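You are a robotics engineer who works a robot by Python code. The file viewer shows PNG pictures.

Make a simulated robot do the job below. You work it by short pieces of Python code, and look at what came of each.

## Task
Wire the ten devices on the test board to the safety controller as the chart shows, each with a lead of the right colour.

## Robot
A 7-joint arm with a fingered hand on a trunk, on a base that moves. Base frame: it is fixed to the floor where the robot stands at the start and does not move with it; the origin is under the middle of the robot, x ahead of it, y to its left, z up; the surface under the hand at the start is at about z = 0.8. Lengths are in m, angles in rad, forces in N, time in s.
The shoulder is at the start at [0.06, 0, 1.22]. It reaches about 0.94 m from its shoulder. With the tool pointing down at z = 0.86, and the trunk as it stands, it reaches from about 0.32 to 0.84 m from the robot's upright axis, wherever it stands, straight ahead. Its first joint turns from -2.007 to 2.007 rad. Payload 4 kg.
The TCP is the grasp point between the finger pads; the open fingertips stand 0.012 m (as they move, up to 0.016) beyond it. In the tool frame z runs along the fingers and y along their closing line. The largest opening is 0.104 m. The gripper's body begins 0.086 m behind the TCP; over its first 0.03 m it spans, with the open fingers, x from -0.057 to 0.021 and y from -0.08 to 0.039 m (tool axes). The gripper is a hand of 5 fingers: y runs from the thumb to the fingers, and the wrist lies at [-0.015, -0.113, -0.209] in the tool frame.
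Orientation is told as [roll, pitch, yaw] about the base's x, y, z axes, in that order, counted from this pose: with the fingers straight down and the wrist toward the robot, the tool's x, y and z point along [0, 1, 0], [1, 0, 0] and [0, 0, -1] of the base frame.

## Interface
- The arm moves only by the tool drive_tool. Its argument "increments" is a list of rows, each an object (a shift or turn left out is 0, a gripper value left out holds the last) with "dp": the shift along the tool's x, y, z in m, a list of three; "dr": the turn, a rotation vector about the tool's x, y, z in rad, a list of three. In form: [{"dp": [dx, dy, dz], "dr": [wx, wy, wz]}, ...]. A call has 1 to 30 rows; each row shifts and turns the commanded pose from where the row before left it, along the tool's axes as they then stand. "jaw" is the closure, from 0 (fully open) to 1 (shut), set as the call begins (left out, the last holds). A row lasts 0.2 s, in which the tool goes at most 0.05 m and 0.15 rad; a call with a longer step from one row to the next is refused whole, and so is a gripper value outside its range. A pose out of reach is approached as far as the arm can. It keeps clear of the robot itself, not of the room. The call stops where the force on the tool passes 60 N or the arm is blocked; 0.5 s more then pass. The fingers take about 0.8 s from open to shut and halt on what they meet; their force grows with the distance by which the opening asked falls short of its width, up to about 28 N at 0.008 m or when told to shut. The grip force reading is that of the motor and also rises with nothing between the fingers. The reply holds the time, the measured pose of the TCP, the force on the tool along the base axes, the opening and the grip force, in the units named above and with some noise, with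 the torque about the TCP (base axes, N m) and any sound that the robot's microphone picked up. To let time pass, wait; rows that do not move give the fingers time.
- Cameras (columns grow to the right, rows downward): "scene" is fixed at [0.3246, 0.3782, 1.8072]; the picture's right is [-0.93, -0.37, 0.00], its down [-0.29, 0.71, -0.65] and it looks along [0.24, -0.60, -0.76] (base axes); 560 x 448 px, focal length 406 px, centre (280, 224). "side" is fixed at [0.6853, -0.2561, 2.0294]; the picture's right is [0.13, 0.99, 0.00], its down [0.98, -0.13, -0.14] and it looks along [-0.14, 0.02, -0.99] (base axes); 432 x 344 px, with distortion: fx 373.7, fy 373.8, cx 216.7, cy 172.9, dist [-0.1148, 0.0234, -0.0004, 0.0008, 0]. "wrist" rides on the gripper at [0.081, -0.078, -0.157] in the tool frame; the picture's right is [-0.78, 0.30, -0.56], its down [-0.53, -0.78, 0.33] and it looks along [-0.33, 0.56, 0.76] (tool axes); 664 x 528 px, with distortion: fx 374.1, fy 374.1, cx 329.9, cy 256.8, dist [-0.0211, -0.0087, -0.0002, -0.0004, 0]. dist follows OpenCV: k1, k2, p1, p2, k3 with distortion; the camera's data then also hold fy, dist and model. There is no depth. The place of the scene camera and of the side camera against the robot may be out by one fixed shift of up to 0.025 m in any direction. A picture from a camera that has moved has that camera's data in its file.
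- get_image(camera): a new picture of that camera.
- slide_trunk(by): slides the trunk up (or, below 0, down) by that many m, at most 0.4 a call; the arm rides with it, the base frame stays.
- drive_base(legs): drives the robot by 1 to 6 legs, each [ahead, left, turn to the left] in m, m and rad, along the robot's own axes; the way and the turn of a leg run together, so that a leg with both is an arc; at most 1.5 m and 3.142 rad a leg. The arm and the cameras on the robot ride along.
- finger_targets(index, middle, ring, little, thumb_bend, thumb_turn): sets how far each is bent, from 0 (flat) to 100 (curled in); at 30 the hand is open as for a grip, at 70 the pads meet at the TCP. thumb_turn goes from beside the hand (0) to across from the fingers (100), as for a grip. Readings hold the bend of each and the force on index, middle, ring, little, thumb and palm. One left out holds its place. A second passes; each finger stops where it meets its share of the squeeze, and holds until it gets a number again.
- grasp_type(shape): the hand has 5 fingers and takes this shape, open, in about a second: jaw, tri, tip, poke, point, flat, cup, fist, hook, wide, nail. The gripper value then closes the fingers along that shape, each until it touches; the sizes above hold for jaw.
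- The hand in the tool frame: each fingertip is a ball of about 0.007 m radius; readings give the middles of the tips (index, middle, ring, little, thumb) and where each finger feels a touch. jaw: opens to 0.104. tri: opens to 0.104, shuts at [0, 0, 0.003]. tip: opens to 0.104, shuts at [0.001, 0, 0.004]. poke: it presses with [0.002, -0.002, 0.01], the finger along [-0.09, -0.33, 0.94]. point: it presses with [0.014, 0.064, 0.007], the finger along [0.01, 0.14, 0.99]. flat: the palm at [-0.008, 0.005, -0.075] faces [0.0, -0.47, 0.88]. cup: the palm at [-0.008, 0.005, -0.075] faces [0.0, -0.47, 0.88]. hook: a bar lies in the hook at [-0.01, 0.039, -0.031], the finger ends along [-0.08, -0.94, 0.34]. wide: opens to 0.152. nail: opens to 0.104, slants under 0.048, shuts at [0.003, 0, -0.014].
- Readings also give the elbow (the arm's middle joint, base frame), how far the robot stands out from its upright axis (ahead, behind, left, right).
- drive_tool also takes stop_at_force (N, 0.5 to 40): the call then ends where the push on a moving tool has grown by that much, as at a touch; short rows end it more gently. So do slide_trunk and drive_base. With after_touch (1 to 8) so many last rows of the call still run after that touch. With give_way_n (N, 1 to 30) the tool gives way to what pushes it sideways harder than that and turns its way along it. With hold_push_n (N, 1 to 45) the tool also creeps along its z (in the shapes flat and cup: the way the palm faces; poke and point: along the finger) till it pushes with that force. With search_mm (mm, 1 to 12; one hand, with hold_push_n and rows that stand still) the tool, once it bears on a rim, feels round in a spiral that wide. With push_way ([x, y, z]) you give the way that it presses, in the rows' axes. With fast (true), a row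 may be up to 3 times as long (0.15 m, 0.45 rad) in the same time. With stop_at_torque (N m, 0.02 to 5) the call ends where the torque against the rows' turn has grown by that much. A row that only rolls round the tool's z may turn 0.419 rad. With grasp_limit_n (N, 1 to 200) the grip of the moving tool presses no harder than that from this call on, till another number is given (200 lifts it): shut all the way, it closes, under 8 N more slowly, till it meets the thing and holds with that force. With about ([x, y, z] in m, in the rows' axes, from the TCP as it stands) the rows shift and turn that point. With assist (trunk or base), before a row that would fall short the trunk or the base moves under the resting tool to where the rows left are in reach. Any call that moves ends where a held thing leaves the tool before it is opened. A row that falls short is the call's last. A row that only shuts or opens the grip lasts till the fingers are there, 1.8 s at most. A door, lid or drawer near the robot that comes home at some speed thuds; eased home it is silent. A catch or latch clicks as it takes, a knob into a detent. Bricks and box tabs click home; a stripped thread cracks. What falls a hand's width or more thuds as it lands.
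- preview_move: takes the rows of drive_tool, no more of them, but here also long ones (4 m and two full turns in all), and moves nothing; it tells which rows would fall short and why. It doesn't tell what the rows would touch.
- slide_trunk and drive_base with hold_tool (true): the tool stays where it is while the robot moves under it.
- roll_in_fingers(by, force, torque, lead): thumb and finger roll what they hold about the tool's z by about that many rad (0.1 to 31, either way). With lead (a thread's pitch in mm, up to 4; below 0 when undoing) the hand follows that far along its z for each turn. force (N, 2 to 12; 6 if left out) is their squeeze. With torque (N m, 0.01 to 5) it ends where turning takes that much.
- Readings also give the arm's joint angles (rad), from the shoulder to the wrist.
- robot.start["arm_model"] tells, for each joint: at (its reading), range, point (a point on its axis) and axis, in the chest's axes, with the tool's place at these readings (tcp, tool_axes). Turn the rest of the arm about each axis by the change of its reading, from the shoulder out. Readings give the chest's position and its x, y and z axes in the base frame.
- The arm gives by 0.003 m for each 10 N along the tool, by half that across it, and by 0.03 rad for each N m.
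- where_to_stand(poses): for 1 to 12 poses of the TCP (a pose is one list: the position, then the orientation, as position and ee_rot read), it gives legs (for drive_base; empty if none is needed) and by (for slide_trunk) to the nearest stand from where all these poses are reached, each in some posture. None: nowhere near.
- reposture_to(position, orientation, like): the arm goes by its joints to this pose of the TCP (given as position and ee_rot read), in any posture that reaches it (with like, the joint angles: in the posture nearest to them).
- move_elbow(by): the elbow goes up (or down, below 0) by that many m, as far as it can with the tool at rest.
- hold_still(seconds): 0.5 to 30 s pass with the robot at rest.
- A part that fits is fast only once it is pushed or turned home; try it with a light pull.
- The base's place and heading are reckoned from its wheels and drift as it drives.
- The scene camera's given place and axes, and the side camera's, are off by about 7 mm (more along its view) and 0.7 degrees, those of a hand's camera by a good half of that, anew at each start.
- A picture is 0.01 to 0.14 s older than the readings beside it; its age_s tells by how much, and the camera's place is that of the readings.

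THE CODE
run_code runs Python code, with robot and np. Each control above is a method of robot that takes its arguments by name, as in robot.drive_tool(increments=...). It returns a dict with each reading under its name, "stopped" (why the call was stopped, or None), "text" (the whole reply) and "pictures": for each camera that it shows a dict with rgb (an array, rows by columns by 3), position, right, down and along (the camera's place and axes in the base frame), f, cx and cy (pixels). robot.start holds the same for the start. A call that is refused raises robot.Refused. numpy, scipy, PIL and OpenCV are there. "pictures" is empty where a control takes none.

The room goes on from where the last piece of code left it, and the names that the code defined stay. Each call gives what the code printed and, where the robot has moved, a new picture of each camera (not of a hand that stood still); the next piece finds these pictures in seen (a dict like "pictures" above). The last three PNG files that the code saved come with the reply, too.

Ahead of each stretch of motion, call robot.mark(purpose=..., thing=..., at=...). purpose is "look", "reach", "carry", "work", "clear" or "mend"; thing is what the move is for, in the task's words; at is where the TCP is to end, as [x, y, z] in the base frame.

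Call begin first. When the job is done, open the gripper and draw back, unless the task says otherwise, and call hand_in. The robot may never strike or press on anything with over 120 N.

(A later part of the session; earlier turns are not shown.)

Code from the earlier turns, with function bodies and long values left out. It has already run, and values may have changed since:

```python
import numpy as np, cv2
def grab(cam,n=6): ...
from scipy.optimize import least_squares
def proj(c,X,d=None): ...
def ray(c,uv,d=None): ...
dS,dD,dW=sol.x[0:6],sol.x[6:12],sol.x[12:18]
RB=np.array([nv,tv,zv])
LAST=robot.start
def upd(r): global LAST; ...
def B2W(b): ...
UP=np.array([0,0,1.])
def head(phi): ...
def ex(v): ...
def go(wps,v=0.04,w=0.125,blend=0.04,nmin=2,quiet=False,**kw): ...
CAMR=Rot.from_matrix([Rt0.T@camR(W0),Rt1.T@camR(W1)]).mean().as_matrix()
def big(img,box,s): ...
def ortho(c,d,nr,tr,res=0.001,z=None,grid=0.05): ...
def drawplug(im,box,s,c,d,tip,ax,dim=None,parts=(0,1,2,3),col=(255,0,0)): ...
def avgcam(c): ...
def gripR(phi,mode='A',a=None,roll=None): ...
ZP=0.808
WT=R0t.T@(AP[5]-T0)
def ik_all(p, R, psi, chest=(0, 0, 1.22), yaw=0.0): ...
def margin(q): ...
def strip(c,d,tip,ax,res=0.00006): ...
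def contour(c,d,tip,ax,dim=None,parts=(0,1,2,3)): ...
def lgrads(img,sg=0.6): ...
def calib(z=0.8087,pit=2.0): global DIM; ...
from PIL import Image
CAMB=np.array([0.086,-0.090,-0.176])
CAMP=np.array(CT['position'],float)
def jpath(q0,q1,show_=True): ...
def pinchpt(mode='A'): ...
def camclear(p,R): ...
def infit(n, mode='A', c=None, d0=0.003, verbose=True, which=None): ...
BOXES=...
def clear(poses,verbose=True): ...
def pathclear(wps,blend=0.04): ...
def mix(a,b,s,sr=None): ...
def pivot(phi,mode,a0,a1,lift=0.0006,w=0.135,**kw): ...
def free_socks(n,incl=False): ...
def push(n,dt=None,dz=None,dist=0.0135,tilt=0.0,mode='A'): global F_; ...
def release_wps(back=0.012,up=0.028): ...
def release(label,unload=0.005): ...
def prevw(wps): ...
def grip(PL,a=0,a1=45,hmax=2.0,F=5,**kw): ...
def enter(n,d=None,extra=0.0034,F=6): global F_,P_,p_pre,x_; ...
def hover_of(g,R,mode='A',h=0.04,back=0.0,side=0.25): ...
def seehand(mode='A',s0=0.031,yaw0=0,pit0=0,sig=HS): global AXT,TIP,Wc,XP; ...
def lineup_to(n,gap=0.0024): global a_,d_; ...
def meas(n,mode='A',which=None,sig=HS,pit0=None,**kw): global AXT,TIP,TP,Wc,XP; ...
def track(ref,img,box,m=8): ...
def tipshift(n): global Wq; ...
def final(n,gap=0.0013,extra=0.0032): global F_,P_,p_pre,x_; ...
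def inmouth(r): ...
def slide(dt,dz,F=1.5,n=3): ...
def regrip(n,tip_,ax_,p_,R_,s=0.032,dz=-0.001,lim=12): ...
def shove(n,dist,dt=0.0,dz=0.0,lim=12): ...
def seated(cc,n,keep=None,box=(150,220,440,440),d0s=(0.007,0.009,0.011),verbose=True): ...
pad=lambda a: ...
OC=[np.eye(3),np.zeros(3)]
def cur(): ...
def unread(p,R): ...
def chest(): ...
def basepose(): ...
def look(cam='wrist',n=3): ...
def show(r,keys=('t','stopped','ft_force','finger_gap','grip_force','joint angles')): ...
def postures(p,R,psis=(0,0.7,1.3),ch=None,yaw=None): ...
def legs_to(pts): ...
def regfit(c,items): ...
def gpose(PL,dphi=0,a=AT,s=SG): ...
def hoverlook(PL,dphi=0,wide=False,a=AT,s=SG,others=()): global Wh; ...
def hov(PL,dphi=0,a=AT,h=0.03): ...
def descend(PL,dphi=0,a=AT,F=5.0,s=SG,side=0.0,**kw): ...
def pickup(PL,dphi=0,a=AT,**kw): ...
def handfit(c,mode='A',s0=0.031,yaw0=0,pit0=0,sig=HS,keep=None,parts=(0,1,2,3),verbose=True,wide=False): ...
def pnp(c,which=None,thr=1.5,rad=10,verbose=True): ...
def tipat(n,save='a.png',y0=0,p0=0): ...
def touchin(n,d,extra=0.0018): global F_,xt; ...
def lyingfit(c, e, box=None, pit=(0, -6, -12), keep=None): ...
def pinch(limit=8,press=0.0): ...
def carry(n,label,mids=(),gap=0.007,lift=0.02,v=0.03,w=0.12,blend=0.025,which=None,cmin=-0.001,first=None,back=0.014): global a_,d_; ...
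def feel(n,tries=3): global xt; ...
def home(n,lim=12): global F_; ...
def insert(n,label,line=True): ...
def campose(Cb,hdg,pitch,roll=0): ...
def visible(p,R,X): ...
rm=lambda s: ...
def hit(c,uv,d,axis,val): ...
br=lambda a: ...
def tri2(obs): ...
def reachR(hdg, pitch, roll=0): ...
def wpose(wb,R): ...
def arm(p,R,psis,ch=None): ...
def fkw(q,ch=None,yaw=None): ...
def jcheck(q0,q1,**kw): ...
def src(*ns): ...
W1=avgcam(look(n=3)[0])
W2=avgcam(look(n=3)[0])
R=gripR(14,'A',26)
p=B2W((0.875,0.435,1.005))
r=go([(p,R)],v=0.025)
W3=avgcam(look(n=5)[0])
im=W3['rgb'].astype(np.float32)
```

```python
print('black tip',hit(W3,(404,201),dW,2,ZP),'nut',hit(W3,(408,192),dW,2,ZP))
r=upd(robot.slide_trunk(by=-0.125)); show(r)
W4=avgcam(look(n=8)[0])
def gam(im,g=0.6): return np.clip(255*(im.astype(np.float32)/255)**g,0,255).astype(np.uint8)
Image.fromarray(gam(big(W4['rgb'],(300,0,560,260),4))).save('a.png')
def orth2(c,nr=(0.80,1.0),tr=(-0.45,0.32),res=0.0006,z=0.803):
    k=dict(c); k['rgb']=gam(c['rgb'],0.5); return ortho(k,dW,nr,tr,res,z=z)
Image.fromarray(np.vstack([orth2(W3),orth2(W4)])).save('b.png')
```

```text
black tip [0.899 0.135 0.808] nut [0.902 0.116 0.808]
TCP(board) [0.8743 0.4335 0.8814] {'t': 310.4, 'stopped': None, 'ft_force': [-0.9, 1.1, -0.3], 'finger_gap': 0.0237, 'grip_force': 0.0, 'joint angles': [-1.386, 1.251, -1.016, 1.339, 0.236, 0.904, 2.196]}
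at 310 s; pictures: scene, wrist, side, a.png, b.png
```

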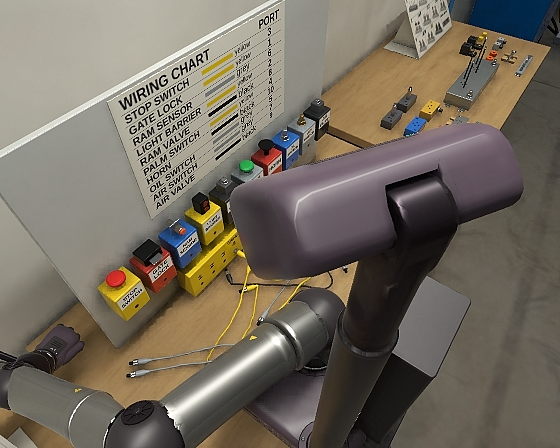

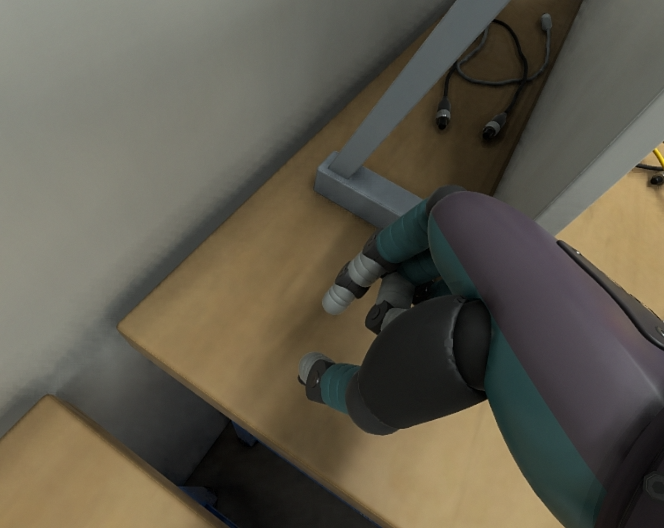

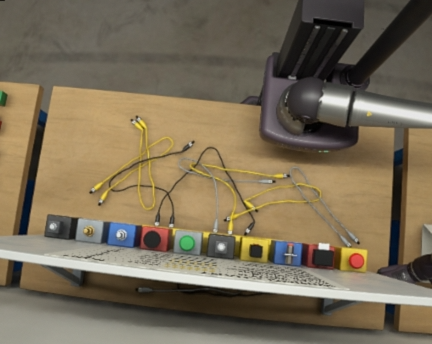

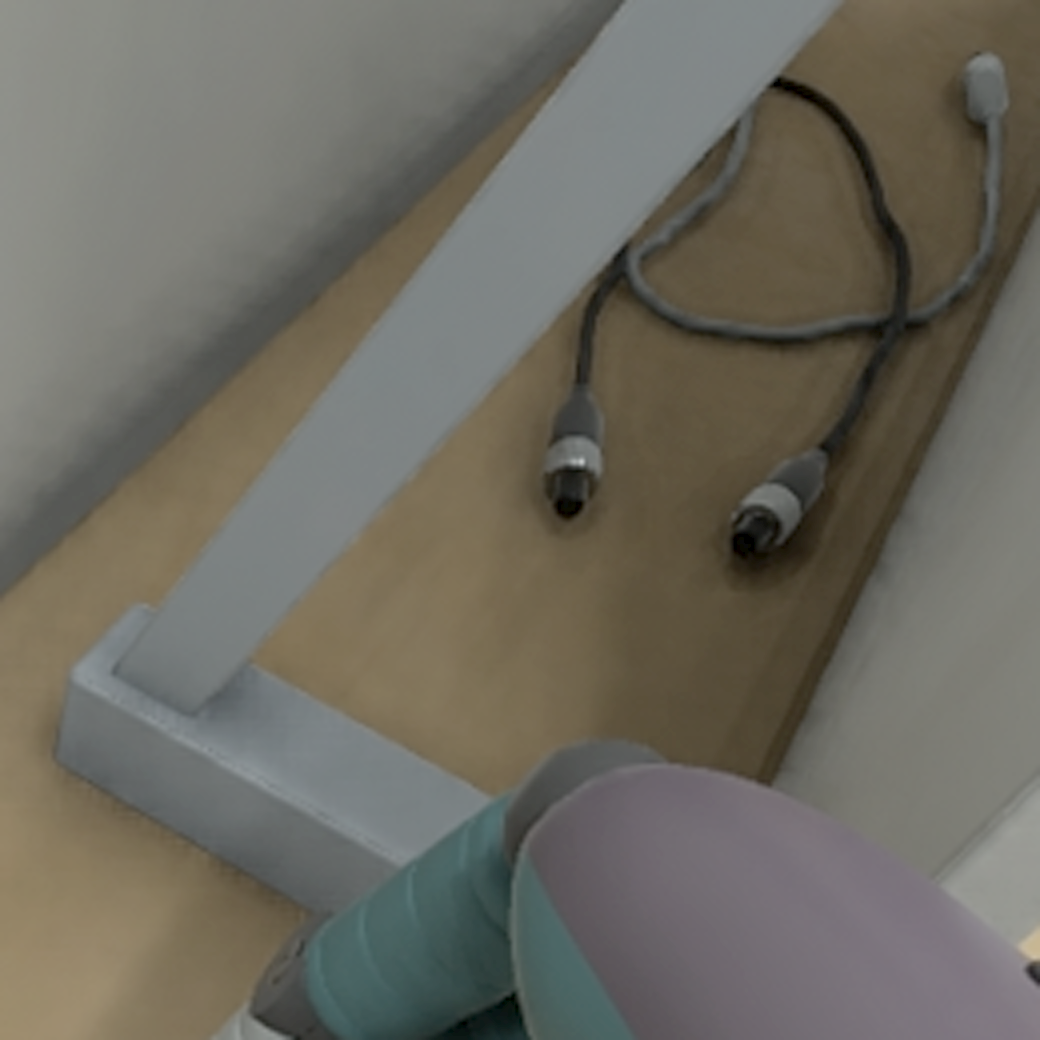

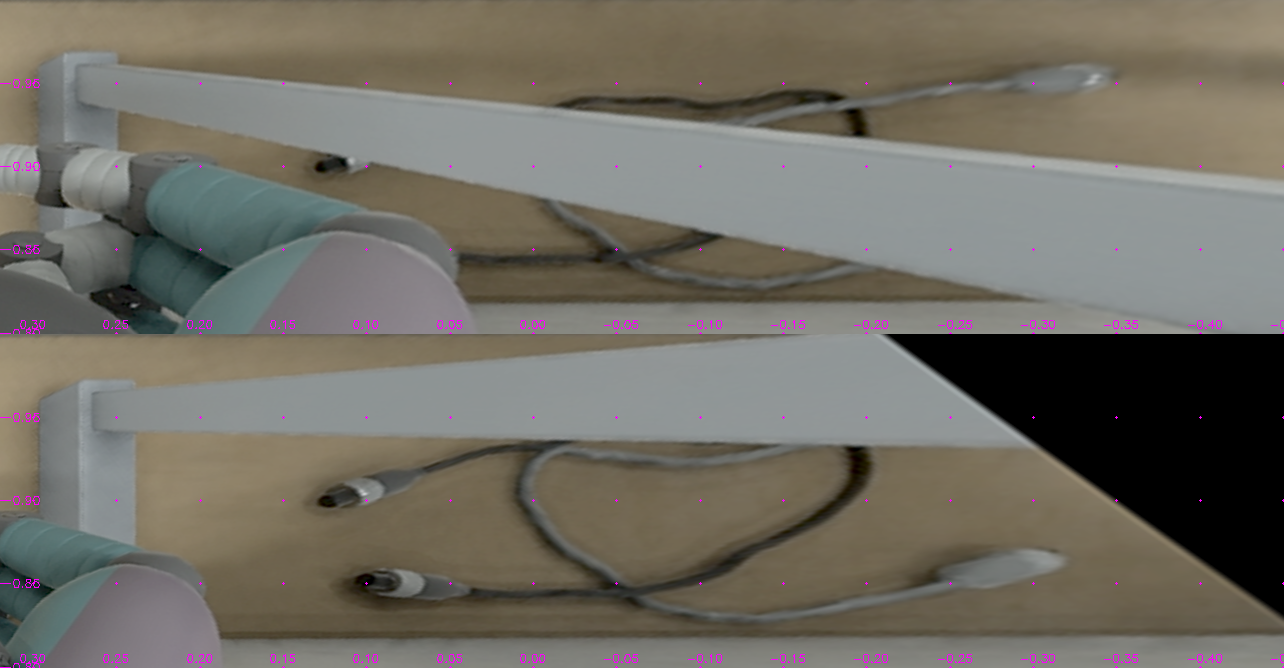

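```python
K1,f_=lyingfit(W4,(0.90,0.13,105),box=(380,40,540,180),pit=(0,-6)); K2,_=lyingfit(W4,(0.853,0.108,82),box=(420,40,560,180),pit=(0,-6))
box=(410,60,540,160); im=gam(big(W4['rgb'],box,7))
for k in (K1,K2): drawplug(im,box,7,W4,dW,*f_(k)[:2])
Image.fromarray(im).save('a.png')
print('wall foot',[hit(W4,u,dW,2,0.8) for u in ((120,327),(300,172),(420,50))])
FD=[(LAST['bend'],np.array(LAST['fingertips']))]
r=upd(robot.finger_targets(index=0,middle=22,ring=6,little=0,thumb_bend=0,thumb_turn=0)); print(r['bend'],r['fingertips'],r['finger forces'],r['ft_force'])
FD.append((LAST['bend'],np.array(LAST['fingertips'])))
W5=avgcam(look(n=4)[0]); Sn=grab('scene',5); Dn=grab('side',5)
Image.fromarray(big(Sn['rgb'],(0,280,140,448),6)).save('b.png'); Image.fromarray(big(Dn['rgb'],(332,200,432,320),8)).save('c.png')
```

```text
lying [ 8.986000e-01  1.325000e-01  1.079183e+02  1.879000e-01 -1.000000e-04] cost 21
lying [ 8.52700e-01  1.10000e-01  8.37539e+01 -3.94140e+00  1.00000e-04] cost 11
wall foot [array([0.997, 0.48 , 0.8  ]), array([0.984, 0.284, 0.8  ]), array([ 0.987, -0.013,  0.8  ])]
[44.0, 87.0, 89.0, 91.0, 37.0, 94.0] [[0.0053, 0.0385, 0.0062], [-0.0108, -0.0008, -0.0369], [-0.0265, -0.0062, -0.0448], [-0.037, -0.0071, -0.0534], [0.0087, -0.0624, -0.0005]] [0.1, 0.0, 0.0, 0.0, 0.0, 0.1] [0.1, -1.1, -0.1]
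at 312 s; pictures: scene, wrist, side, a.png, b.png, c.png
```

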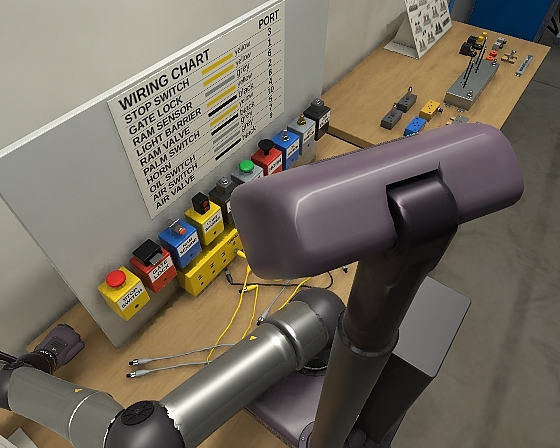

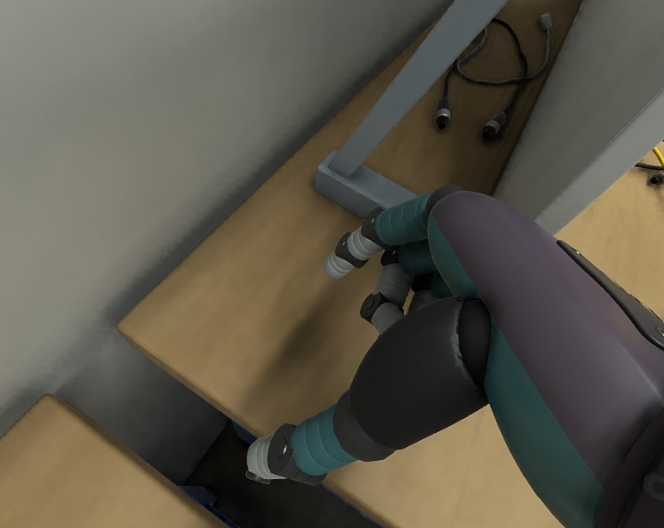

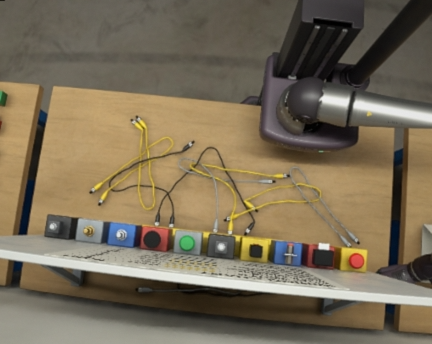

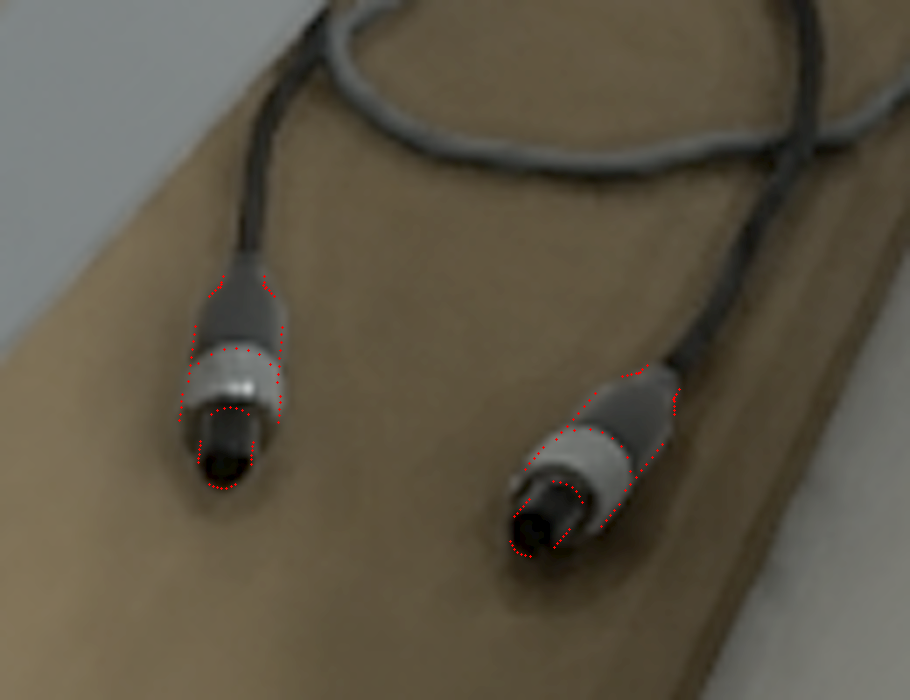

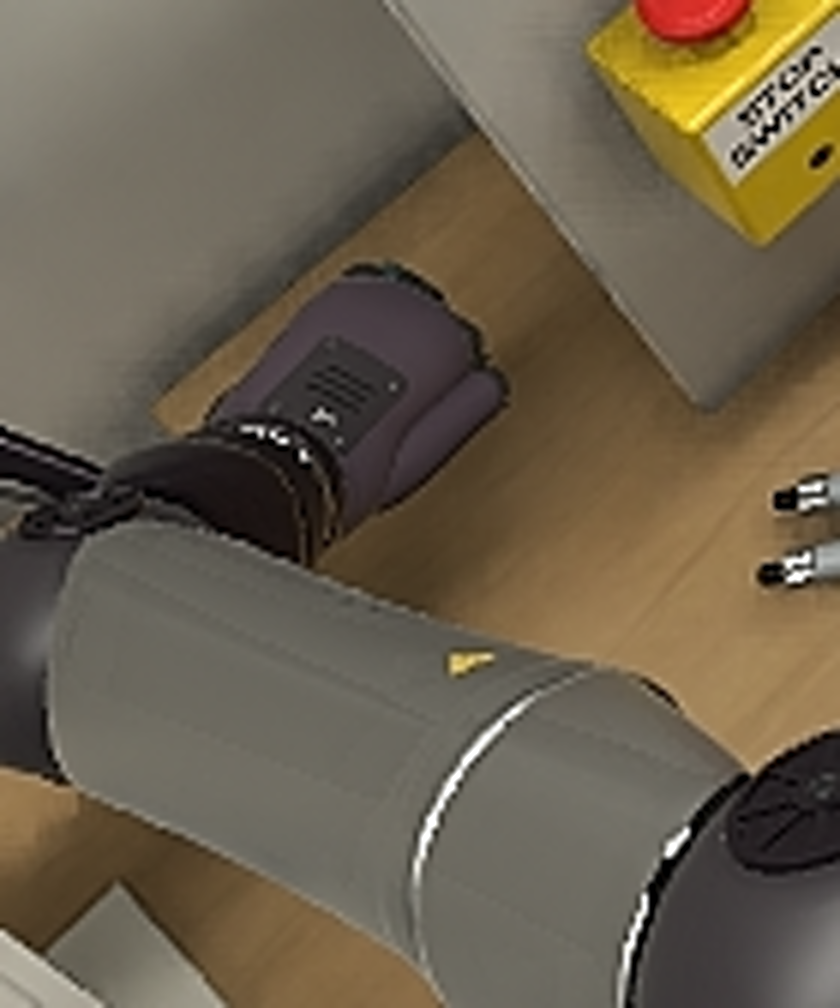

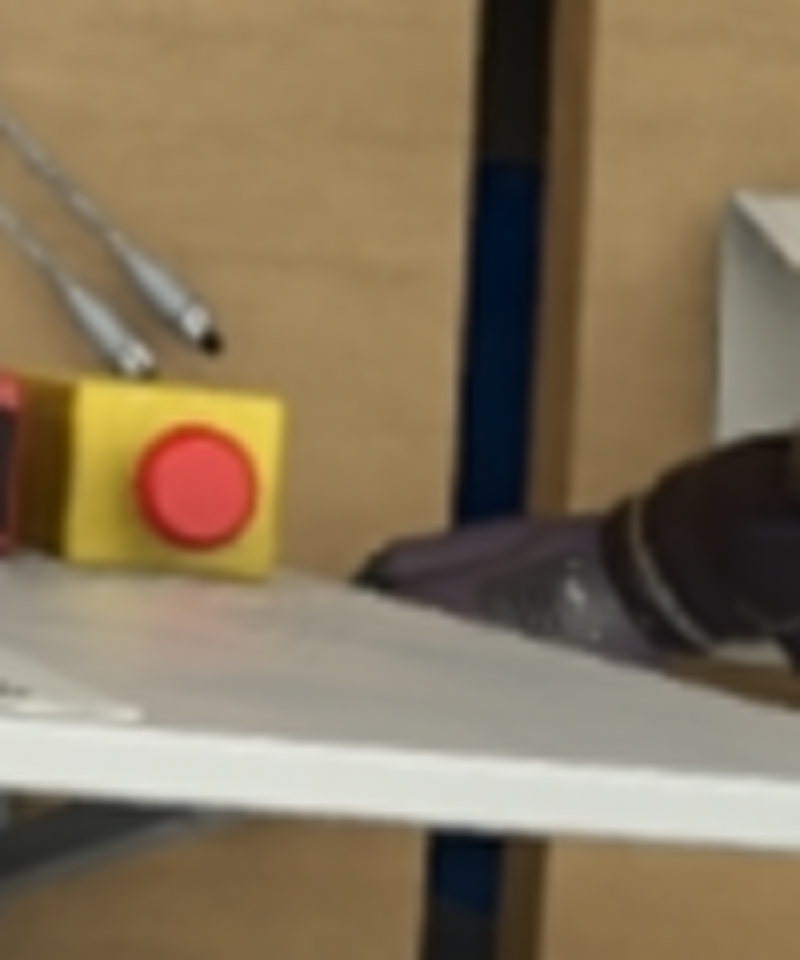

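```python
print(LAST['text'])
r=robot.get_image(camera='wrist'); print(r['text'])
```

```text
t: 311.8
position: [0.9538, 0.2055, 0.8809]
ee_rot: [0.452, 0.01, -1.571]
ft_force: [0.1, -1.1, -0.1]
mean force: [0.07, 0.04, -0.02]
moment: [-0.02, 0.01, 0.05]
finger_gap: 0.0867
grip_force: 0.1
shape: fingers
bend: [44.0, 87.0, 89.0, 91.0, 37.0, 94.0]
finger forces: [0.1, 0.0, 0.0, 0.0, 0.0, 0.1]
fingertips: [[0.0053, 0.0385, 0.0062], [-0.0108, -0.0008, -0.0369], [-0.0265, -0.0062, -0.0448], [-0.037, -0.0071, -0.0534], [0.0087, -0.0624, -0.0005]]
joint angles: [-1.386, 1.255, -1.016, 1.337, 0.237, 0.902, 2.197]
elbow: [0.5265, 0.3151, 1.21]
trunk travel left (down, up): [-0.68, 0.31]
robot x, y, heading: [0.3341, 0.0287, -0.249]
stands out: [0.588, 0.276, 0.473, 0.276]
chest position: [0.3338, 0.029, 1.1013]
chest axes: [[0.9703, -0.2417, -0.001], [0.2417, 0.9703, -0.0024], [0.0016, 0.0021, 1.0]]
taken
at 312 s; pictures: none, as the robot has not moved
```

```python
c=look(n=1)[0]; print(np.abs(c['rgb'].astype(float)-W5['rgb']).mean()); Image.fromarray(c['rgb']).save('a.png')
r=upd(robot.hold_still(seconds=0.5)); print(r['t'],r['bend'],r['fingertips'])
```

```text
4.807324943714251
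312.3 [37.0, 84.0, 86.0, 88.0, 17.0, 92.0] [[0.0076, 0.0488, 0.0049], [-0.0103, 0.002, -0.032], [-0.0268, -0.0039, -0.0399], [-0.0375, -0.0061, -0.0495], [0.0114, -0.0721, -0.0043]]
at 312 s; pictures: scene, wrist, side, a.png
```

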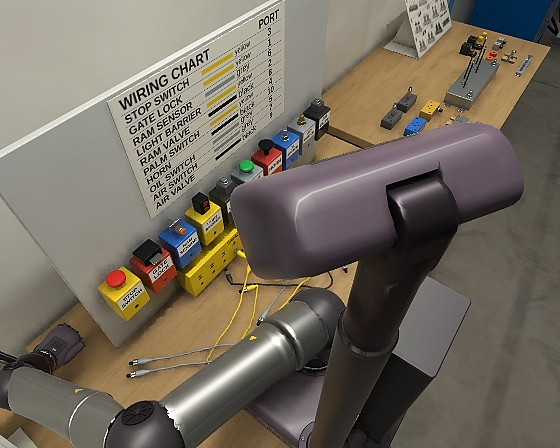

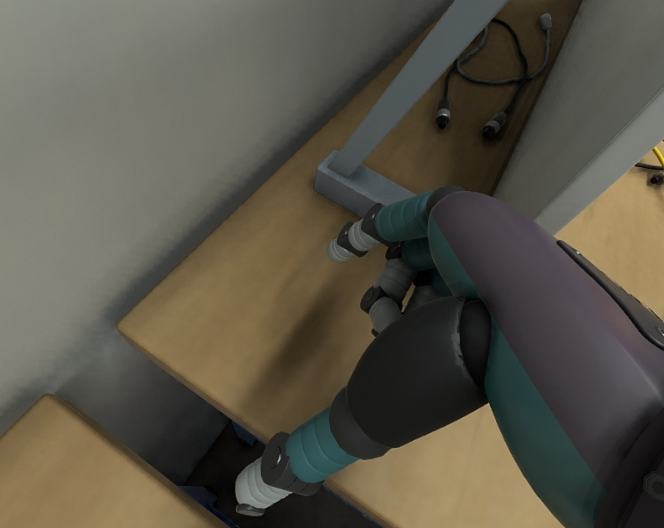

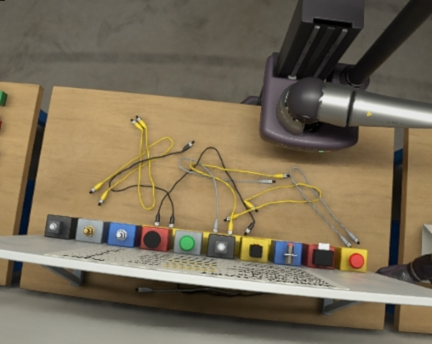

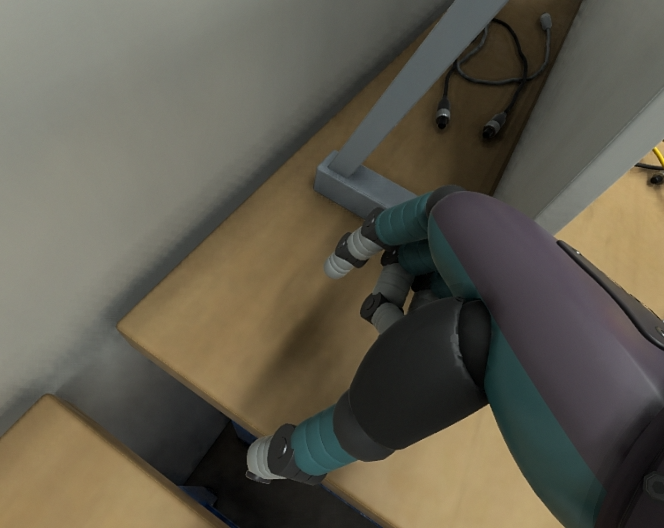

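```python
FD.append((LAST['bend'],np.array(LAST['fingertips'])))
r=upd(robot.grasp_type(shape='flat')); print(r['t'],r['bend'],r['fingertips'],r['finger forces'],r['ft_force'],r['shape'])
FD.append((LAST['bend'],np.array(LAST['fingertips'])))
W5=avgcam(look(n=4)[0]); Sn=grab('scene',5); Dn=grab('side',5)
Image.fromarray(big(Sn['rgb'],(0,280,140,448),6)).save('b.png')
```

```text
313.2 [0.0, 2.0, 7.0, 13.0, 34.0, 18.0] [[0.0107, 0.0959, -0.0233], [-0.0119, 0.1014, -0.0137], [-0.0319, 0.0903, -0.0155], [-0.0527, 0.0682, -0.0289], [0.0486, 0.0513, -0.0444]] [0.0, 0.0, 0.1, 0.0, 0.0, 0.0] [-1.8, -1.0, 0.6] flat
at 313 s; pictures: scene, wrist, side, b.png
```

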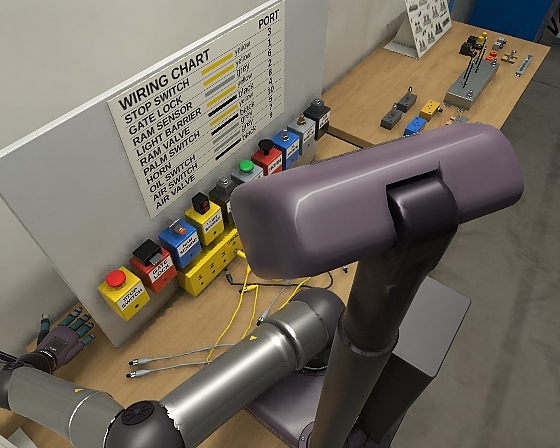

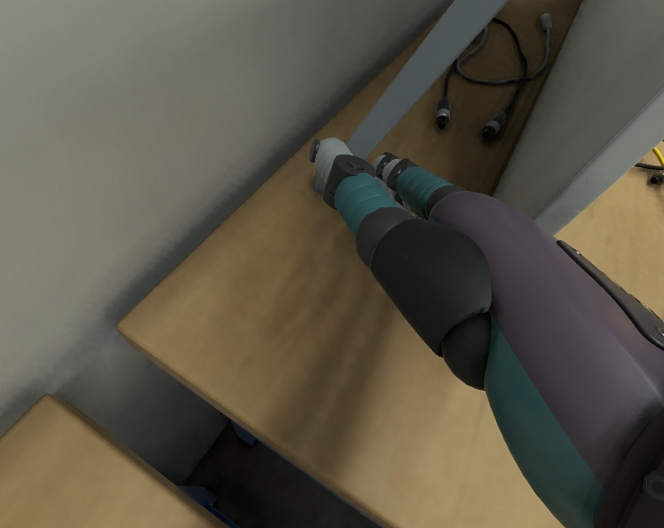

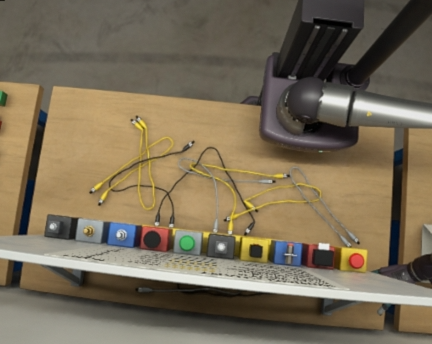

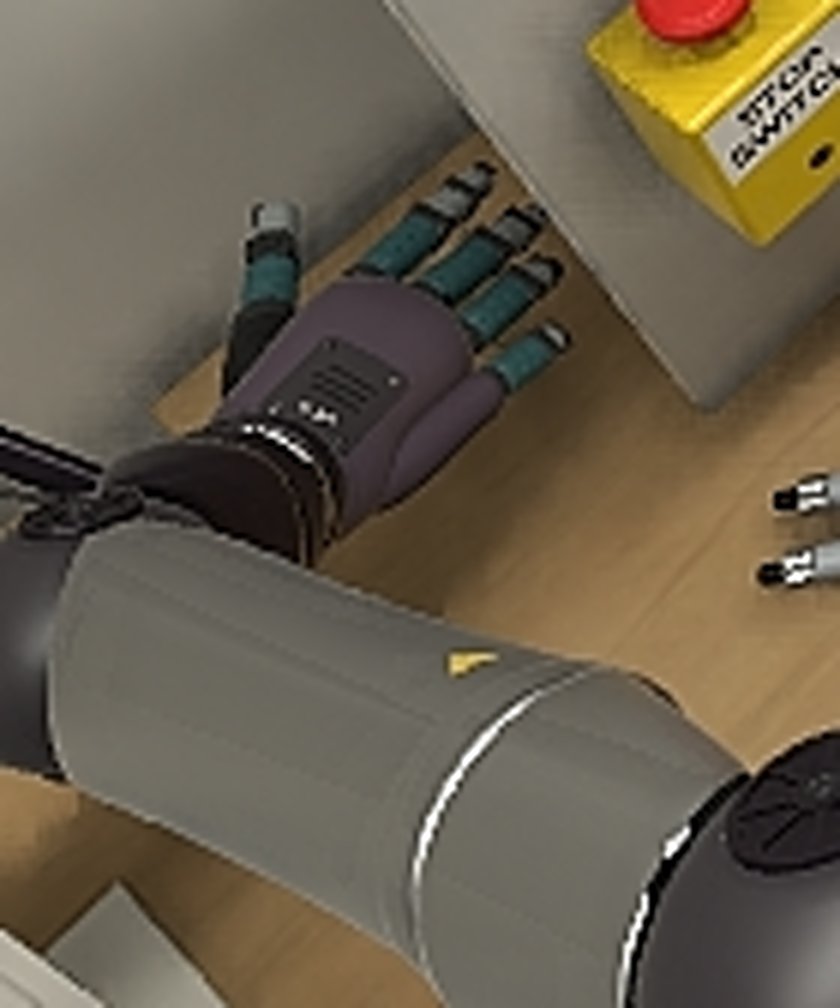

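```python
print('wall-floor',[hit(W4,u,dW,2,0.0) for u in ((222,423),(183,483))],[hit(W3,u,dW,2,0.0) for u in ((228,434),(197,478))])
MCP=np.array([[0.007,0.024,-0.071],[-0.011,0.028,-0.069],[-0.028,0.023,-0.072],[-0.045,0.012,-0.079]])
FLEN=np.array([0.087,0.093,0.088,0.076]); PN=np.array([0,-0.5,0.866]); AX7=np.array([0,0.602,0.798])
def seg(a,b,r0,r1,nm,step=0.007):
    a=np.array(a,float);b=np.array(b,float); k=max(2,int(np.linalg.norm(b-a)/step)+1)
    return [(a+(b-a)*s,r0+(r1-r0)*s,nm) for s in np.linspace(0,1,k)]
def finger(i,tip):
    m=MCP[i]; d=tip-m; L=np.linalg.norm(d); e=d/L; back=np.cross([1.,0,0],e)*-1; back/=np.linalg.norm(back)
    h=np.sqrt(max(0,FLEN[i]**2-L*L))/2*0.8
    a=m+e*L*0.46+back*h; b=m+e*L*0.77+back*h*0.7; nm=('index','middle','ring','little')[i]
    return seg(m,a,0.010,0.009,nm)+seg(a,b,0.009,0.008,nm)+seg(b,tip,0.008,0.007,nm+'_tip')
CMC=np.array([0.004,-0.030,-0.092])
def hmodel(tips):
    S=[]
    for i in range(4): S+=finger(i,tips[i])
    for x0,x1,m in ((-0.002,0.007,0),(-0.015,-0.011,1),(-0.026,-0.028,2),(-0.033,-0.044,3)):
        S+=seg([x0,-0.040,-0.113],MCP[m]+[0,-0.004,-0.002],0.019,0.014,'palm',0.012)
    S+=seg(WT+AX7*0.04,WT+AX7*0.088,0.036,0.036,'flange',0.012)+seg(WT+AX7*0.1,WT+AX7*0.11,0.026,0.024,'neck',0.01)+[(WT,0.042,'wrist')]
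    t=tips[4]; d=t-CMC; S+=seg(CMC,CMC+d*0.42+[0.004,-0.004,0],0.016,0.014,'thenar')+seg(CMC+d*0.5+[0.004,-0.004,0],t,0.011,0.008,'thumb')
    S+=[(CAMP-CAMR[:,2]*0.012,0.02,'cam'),(CAMB,0.018,'cam')]+seg([0.02,-0.09,-0.178],CAMB,0.008,0.008,'mount',0.012)
    return np.array([s[0] for s in S]),np.array([s[1] for s in S]),np.array([s[2] for s in S])
def drawmodel(c,d,box,s,mod,p,R,img=None):
    im=gam(big(c['rgb'],box,s),0.7); o,_=ray(c,(c['cx'],c['cy']),d); mask=np.zeros(im.shape[:2],np.uint8)
    for x,r_,nm in zip(*mod):
        X=p+R@x; z=(X-o)@c['along']
        if z<0.045: continue
        u=proj(c,X,d); cv2.circle(mask,(int((u[0]-box[0])*s),int((u[1]-box[1])*s)),int(r_/z*c['f']*s),255,-1)
    cs,_=cv2.findContours(mask,cv2.RETR_LIST,cv2.CHAIN_APPROX_NONE); cv2.drawContours(im,cs,-1,(255,60,60),1); return im
mod=hmodel(np.array(LAST['fingertips'])); p,R=cur()
Image.fromarray(drawmodel(Sn,dS,(0,280,140,448),6,mod,p,R)).save('a.png')
Image.fromarray(drawmodel(Dn,dD,(352,220,432,300),9,mod,p,R)).save('b.png')
Image.fromarray(drawmodel(W5,dW,(280,100,664,528),2,mod,W5['ap'],W5['aR'])).save('c.png')
```

```text
wall-floor [array([1.028, 0.44 , 0.   ]), array([1.018, 0.591, 0.   ])] [array([1.014, 0.446, 0.   ]), array([1.013, 0.573, 0.   ])]
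at 313 s; pictures: a.png, b.png, c.png
```

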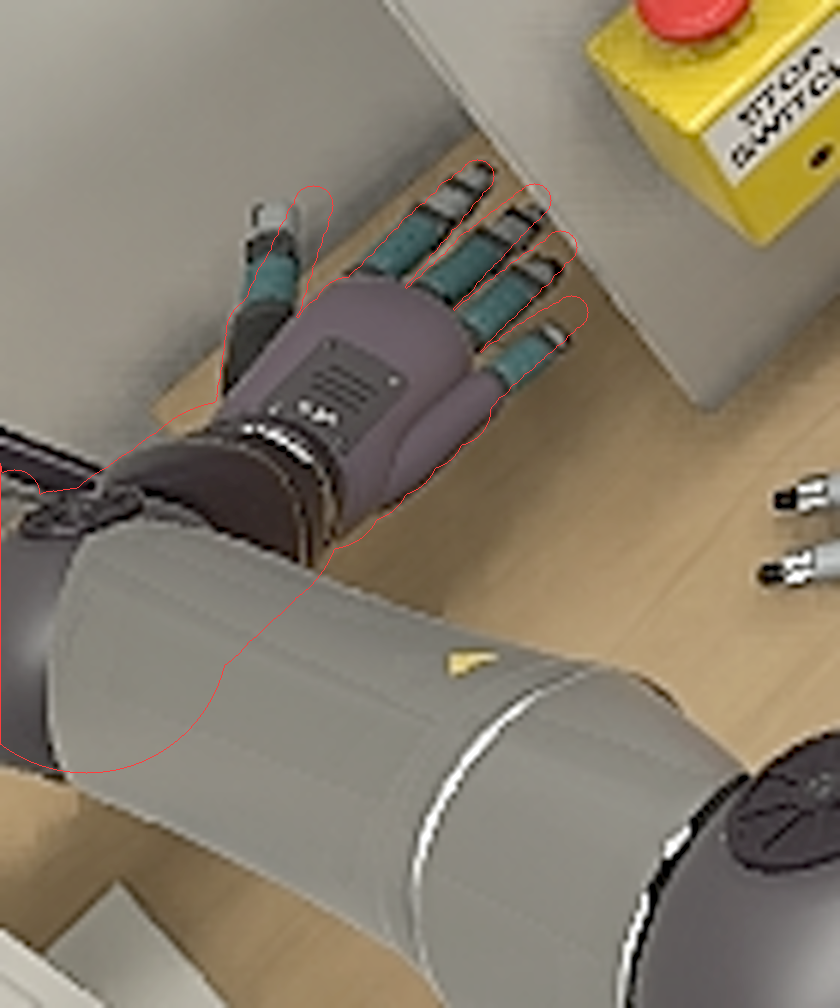

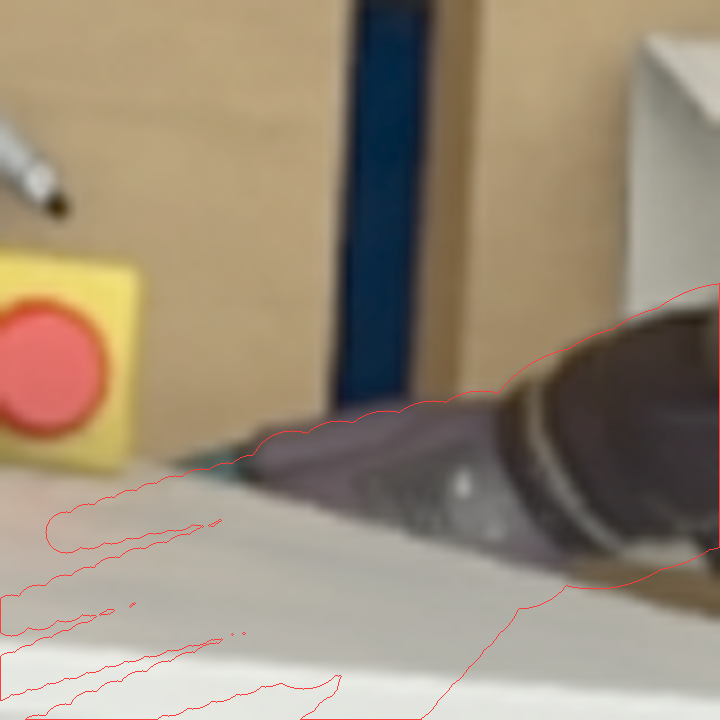

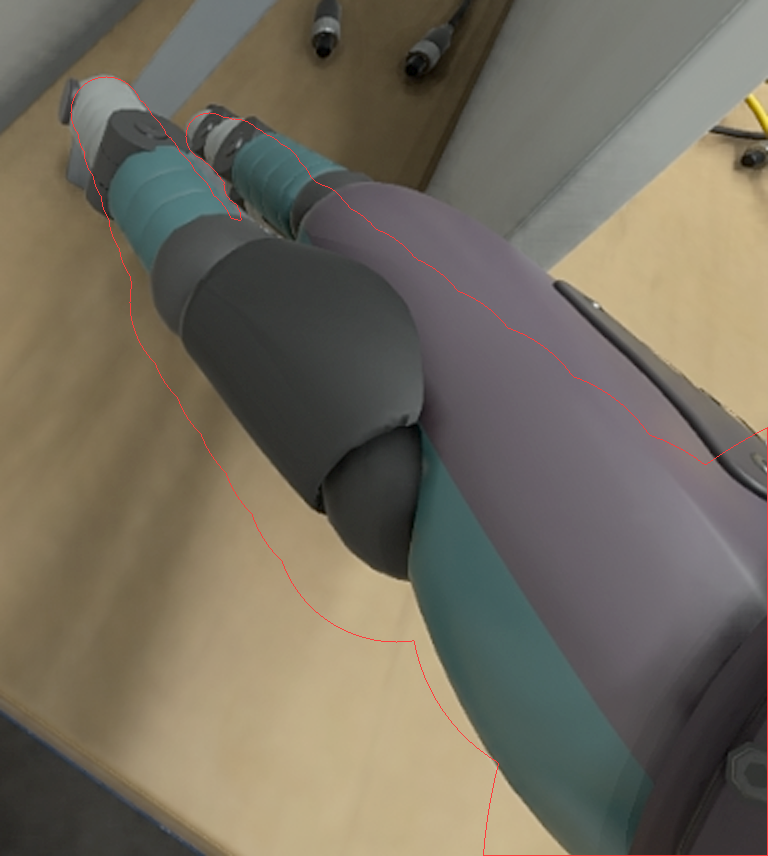

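```python
MCP=np.array([[0.007,0.026,-0.075],[-0.011,0.029,-0.074],[-0.028,0.024,-0.076],[-0.045,0.013,-0.082]]); CMC=np.array([0.004,-0.024,-0.094])
def hmodel(tips):
    S=[]
    for i in range(4): S+=finger(i,tips[i])
    for x0,x1,m in ((-0.002,0.007,0),(-0.015,-0.011,1),(-0.026,-0.028,2),(-0.033,-0.044,3)):
        S+=seg([x0,-0.038,-0.116],MCP[m]+[0,-0.004,-0.003],0.019,0.015,'palm',0.012)
    S+=seg([-0.012,-0.03,-0.12],[-0.012,0.008,-0.092],0.021,0.018,'palm',0.012)
    S+=seg(WT+AX7*0.03,WT+AX7*0.075,0.036,0.036,'flange',0.012)+seg(WT+AX7*0.095,WT+AX7*0.11,0.028,0.024,'neck',0.01)+[(WT,0.044,'wrist')]
    t=tips[4]; d=t-CMC; S+=seg(CMC,CMC+d*0.42+[0.004,-0.003,0],0.015,0.013,'thenar')+seg(CMC+d*0.5+[0.004,-0.003,0],t,0.011,0.008,'thumb')
    S+=[(CAMP-CAMR[:,2]*0.012,0.02,'cam'),(CAMB,0.018,'cam')]+seg([0.02,-0.09,-0.178],CAMB,0.008,0.008,'mount',0.012)
    return np.array([s[0] for s in S]),np.array([s[1] for s in S]),np.array([s[2] for s in S])
q=np.array(LAST['joint angles']); _,_,pts=fkw(q); E_,W_=pts[3],pts[5]; print(RB@E_,RB@W_,RB@(p+R@WT))
for c,d,box,s,nm in ((Sn,dS,(0,290,200,448),6,'a.png'),):
    im=gam(big(c['rgb'],box,s),0.7); o,_=ray(c,(c['cx'],c['cy']),d)
    for f in np.linspace(0,1,8):
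        X=E_+(W_-E_)*f; side=np.cross(W_-E_,X-o); side/=np.linalg.norm(side)
        for r_,col in ((0,(255,255,255)),(0.03,(0,255,0)),(0.04,(255,0,0)),(0.05,(0,0,255))):
            for sg in (1,-1):
                u=proj(c,X+side*r_*sg,d); cv2.circle(im,(int((u[0]-box[0])*s),int((u[1]-box[1])*s)),3,col,-1)
    Image.fromarray(im).save(nm)
mod=hmodel(np.array(LAST['fingertips']))
Image.fromarray(drawmodel(W5,dW,(280,100,664,528),2,mod,W5['ap'],W5['aR'])).save('c.png')
```

```text
[0.43515053 0.43897734 1.21013054] [0.74405428 0.51638122 1.06475213] [0.74560039 0.51633859 1.06331794]
at 313 s; pictures: a.png, c.png
```

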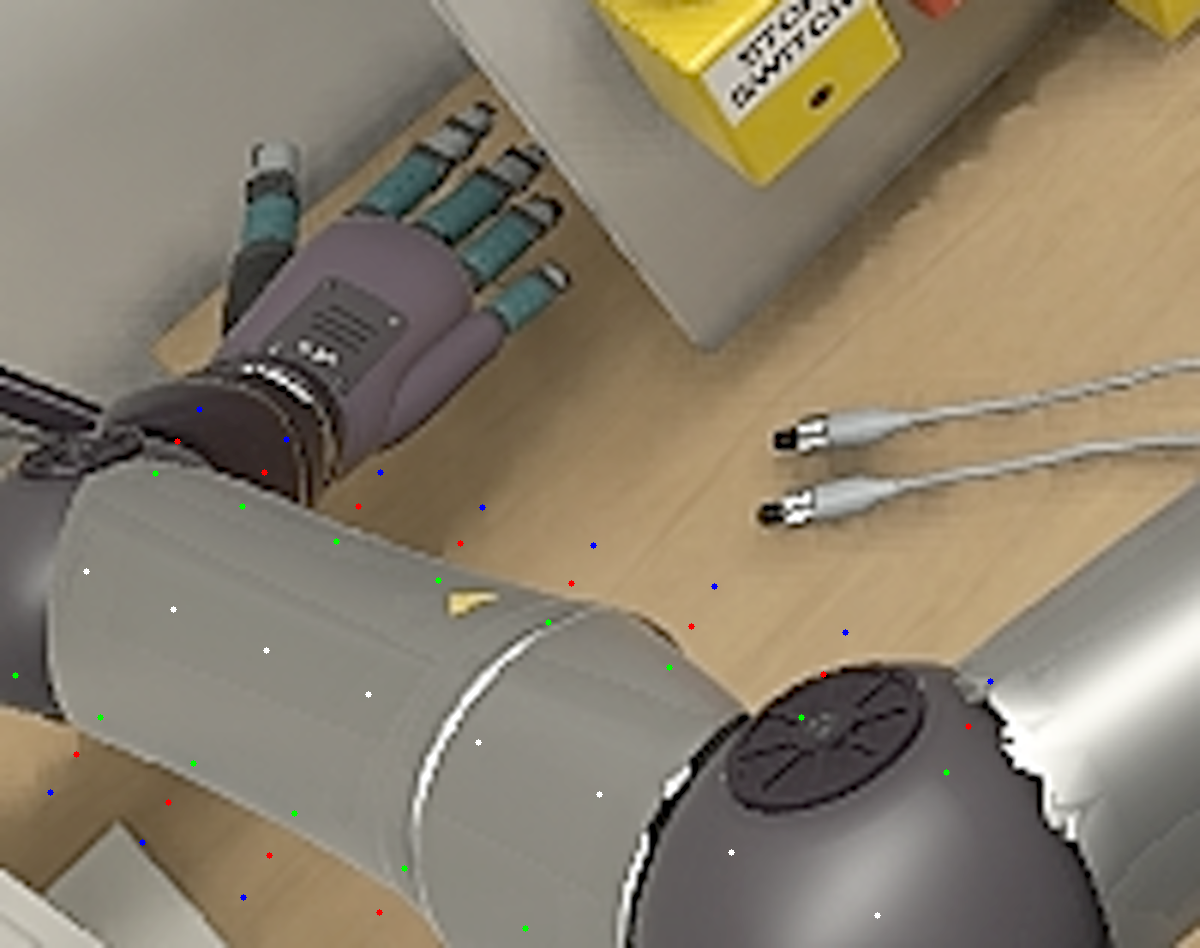

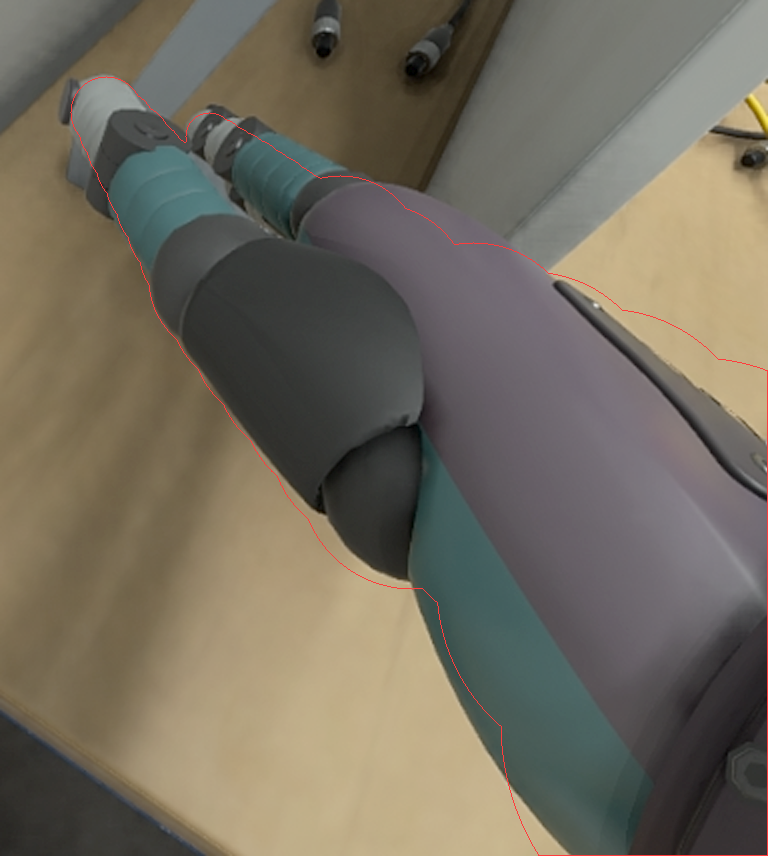

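```python
FLAT=np.array([[0.0107,0.0959,-0.0233],[-0.012,0.105,-0.018],[-0.033,0.097,-0.025],[-0.054,0.077,-0.040]])
OPEN=np.array([[0.006,0.059,0.003],[-0.011,0.059,0.004],[-0.028,0.06,0],[-0.043,0.057,-0.019]]); THF=np.array([0.042,0.056,-0.058])
def tipsof(b,th=THF):
    s=np.array(b,float)[:,None]/30; d=OPEN-FLAT; o=np.c_[np.zeros(4),d[:,2],-d[:,1]]
    return np.vstack([FLAT+d*s+o*0.09*4*s*(1-s),th])
def sdbox(X,lo,hi):
    d=np.maximum(np.array(lo)-X,X-np.array(hi)); return np.linalg.norm(np.maximum(d,0),axis=1)+np.minimum(d.max(1),0)
DG0=np.array([0.946,0.2805,0.83]); DGe=np.array([0.859-0.946,0,1.093-0.83]); DGe/=np.linalg.norm(DGe); DGR=np.array([DGe,[0,1,0],np.cross(DGe,[0,1,0])])
ON=('table','board','devices','foot','diag','wall','sign')
def sdf(X):
    sg=sdbox(X,(0.649,0.592,0.8),(0.84,0.9,1.12)); sg=np.maximum(sg,((0.649+0.26*(X[:,2]-0.8))-X[:,0])*0.967)
    return np.array([X[:,2]-0.80,sdbox(X,(0.80,-0.6,0.7),(0.816,0.342,1.44)),sdbox(X,(0.742,-0.545,0.965),(0.8,0.308,1.095)),sdbox(X,(0.81,0.265,0.7),(0.961,0.297,0.831)),
        sdbox((X-DG0)@DGR.T,(-0.02,-0.0105,-0.0105),(0.42,0.0105,0.0105)),1.01-X[:,0],sg])
CHW=chest()[0]; YW=chest()[1]
def elbow(w,psi,ch=None):
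    S=(CHW if ch is None else ch)+ex(UP*YW)@np.array([0.0593,0.0004,0]); d=w-S; L=np.linalg.norm(d); e=d/L; u=UP-e*e[2]; u/=np.linalg.norm(u)
    return S+d/2+np.sqrt(max(1e-6,0.35**2-L*L/4))*(np.cos(psi)*u+np.sin(psi)*np.cross(e,u))
def psinow():
    p,R=cur(); w=p+R@WT; E=OC[0]@np.array(LAST['elbow'])+OC[1]; return min(np.linspace(-2.5,2.5,501),key=lambda s:np.linalg.norm(elbow(w,s)-E))
def gaps(p,R,mod,psi,ch=None):
    w=p+R@WT; E=elbow(w,psi,ch); F=w+(E-w)*np.linspace(0.0,0.6,22)[:,None]
    X=np.vstack([p+mod[0]@R.T,F])@RB.T; return sdf(X)-np.r_[mod[1],np.full(len(F),0.035)],np.r_[mod[2],['forearm']*len(F)]
def report(p,R,mod,psi,k=5,ch=None):
    G,nm=gaps(p,R,mod,psi,ch); best={}
    for j,o in enumerate(ON):
        for a in set(nm): best[(a,o)]=G[j,nm==a].min()
    return [(a+'/'+o,int(round(v*1e3))) for (a,o),v in sorted(best.items(),key=lambda kv:kv[1])[:k]]
print('psi now',psinow(),report(*cur(),mod,psinow()))
def pose6(x): return wpose(x[:3],reachR(*x[3:6]))
def solve(target,ia,ib,bends,x0,psi=-1.5,ch=None):
    tips=tipsof(bends); m=hmodel(tips); own=np.isin(m[2],[('index','middle','ring','little')[i]+'_tip' for i in (ia,ib)])
    def res(x):
        p,R=pose6(x); a=RB@(p+R@tips[ia]); b=RB@(p+R@tips[ib]); G,nm=gaps(p,R,m,psi,ch); G[0,:len(own)][own]=1
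        need=np.where(np.isin(nm,['forearm','wrist']),0.010,0.008)[None,:]*np.ones((7,1)); need[0]=0.004
        return np.r_[((a+b)/2-target)*3e3,(a[2]-b[2])*5e2,np.maximum(0,need-G).max(1)*1e3,np.sqrt((np.maximum(0,need-G)**2).sum())*3e2,(x[3:]-x0[3:])*0.01]
    s=least_squares(res,x0,x_scale=[.01,.01,.01,3,3,5]); p,R=pose6(s.x); a=RB@(p+R@tips[ia]); b=RB@(p+R@tips[ib])
    print(bends,'x',s.x.round(3),'tips',a.round(3),b.round(3),'dist %.3f'%np.linalg.norm(a-b),'line hdg %.0f'%np.degrees(np.arctan2(*(a-b)[[1,0]])),report(p,R,m,psi,7,ch)); return s.x
x0=np.array([0.87,0.375,0.93,-85,22,50.])
for s_ in (0.017,0.028):
    T=np.r_[K1[:2],ZP]-s_*(RB@head(K1[2])); print('K1',T.round(3))
    solve(T,1,2,(0,22,3,0),x0); solve(T,1,2,(0,27,10,0),x0); solve(T,0,1,(27,8,0,0),x0); solve(T,0,1,(30,14,0,0),x0)
```

```text
psi now -0.94 [('little_tip/board', 13), ('little/board', 16), ('ring/board', 27), ('ring_tip/board', 30), ('wrist/sign', 32)]
K1 [0.904 0.116 0.808]
(0, 22, 3, 0) x [  0.862   0.374   0.913 -80.707  16.934  26.798] tips [0.919 0.123 0.8  ] [0.888 0.111 0.817] dist 0.038 line hdg 20 [('middle_tip/table', -7), ('palm/foot', 2), ('forearm/board', 2), ('palm/diag', 4), ('flange/diag', 7), ('neck/foot', 7), ('neck/diag', 9)]
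(0, 27, 10, 0) x [  0.863   0.373   0.911 -83.04   15.178  36.822] tips [0.919 0.123 0.805] [0.888 0.112 0.813] dist 0.035 line hdg 20 [('middle_tip/table', -2), ('forearm/board', 2), ('palm/foot', 2), ('palm/diag', 5), ('flange/diag', 5), ('ring_tip/table', 6), ('neck/diag', 8)]
(27, 8, 0, 0) x [  0.872   0.376   0.914 -86.422  16.708  16.327] tips [0.916 0.129 0.8  ] [0.892 0.105 0.816] dist 0.037 line hdg 44 [('index_tip/table', -7), ('palm/foot', 5), ('forearm/board', 5), ('neck/foot', 6), ('flange/diag', 7), ('index/table', 8), ('palm/diag', 8)]
(30, 14, 0, 0) x [  0.872   0.376   0.909 -86.718  14.402  15.836] tips [0.915 0.127 0.802] [0.893 0.107 0.815] dist 0.032 line hdg 43 [('index_tip/table', -5), ('forearm/board', 5), ('palm/foot', 5), ('neck/foot', 5), ('flange/diag', 7), ('middle_tip/table', 8), ('palm/diag', 9)]
K1 [0.907 0.106 0.808]
(0, 22, 3, 0) x [  0.863   0.367   0.906 -81.071  15.332  36.671] tips [0.924 0.113 0.803] [0.889 0.103 0.815] dist 0.038 line hdg 15 [('forearm/board', -4), ('middle_tip/table', -4), ('palm/foot', -2), ('flange/diag', 3), ('neck/foot', 4), ('palm/diag', 5), ('little_tip/table', 5)]
(0, 27, 10, 0) x [  0.867   0.367   0.9   -81.288  12.485  20.272] tips [0.92  0.114 0.8  ] [0.893 0.101 0.818] dist 0.035 line hdg 27 [('middle_tip/table', -7), ('forearm/board', -4), ('palm/foot', 0), ('neck/foot', 0), ('flange/foot', 3), ('flange/diag', 4), ('palm/diag', 6)]
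(27, 8, 0, 0) x [  0.872   0.369   0.906 -85.567  14.912  15.041] tips [0.919 0.119 0.8  ] [0.895 0.096 0.818] dist 0.037 line hdg 45 [('index_tip/table', -7), ('forearm/board', -1), ('palm/foot', 2), ('neck/foot', 2), ('flange/diag', 5), ('flange/foot', 6), ('index/table', 8)]
(30, 14, 0, 0) x [  0.872   0.369   0.903 -86.211  13.057  17.593] tips [0.918 0.118 0.803] [0.896 0.098 0.815] dist 0.032 line hdg 42 [('index_tip/table', -4), ('forearm/board', -2), ('neck/foot', 2), ('palm/foot', 2), ('flange/foot', 5), ('flange/diag', 5), ('middle_tip/table', 8)]
at 313 s; pictures: none, as the robot has not moved
```

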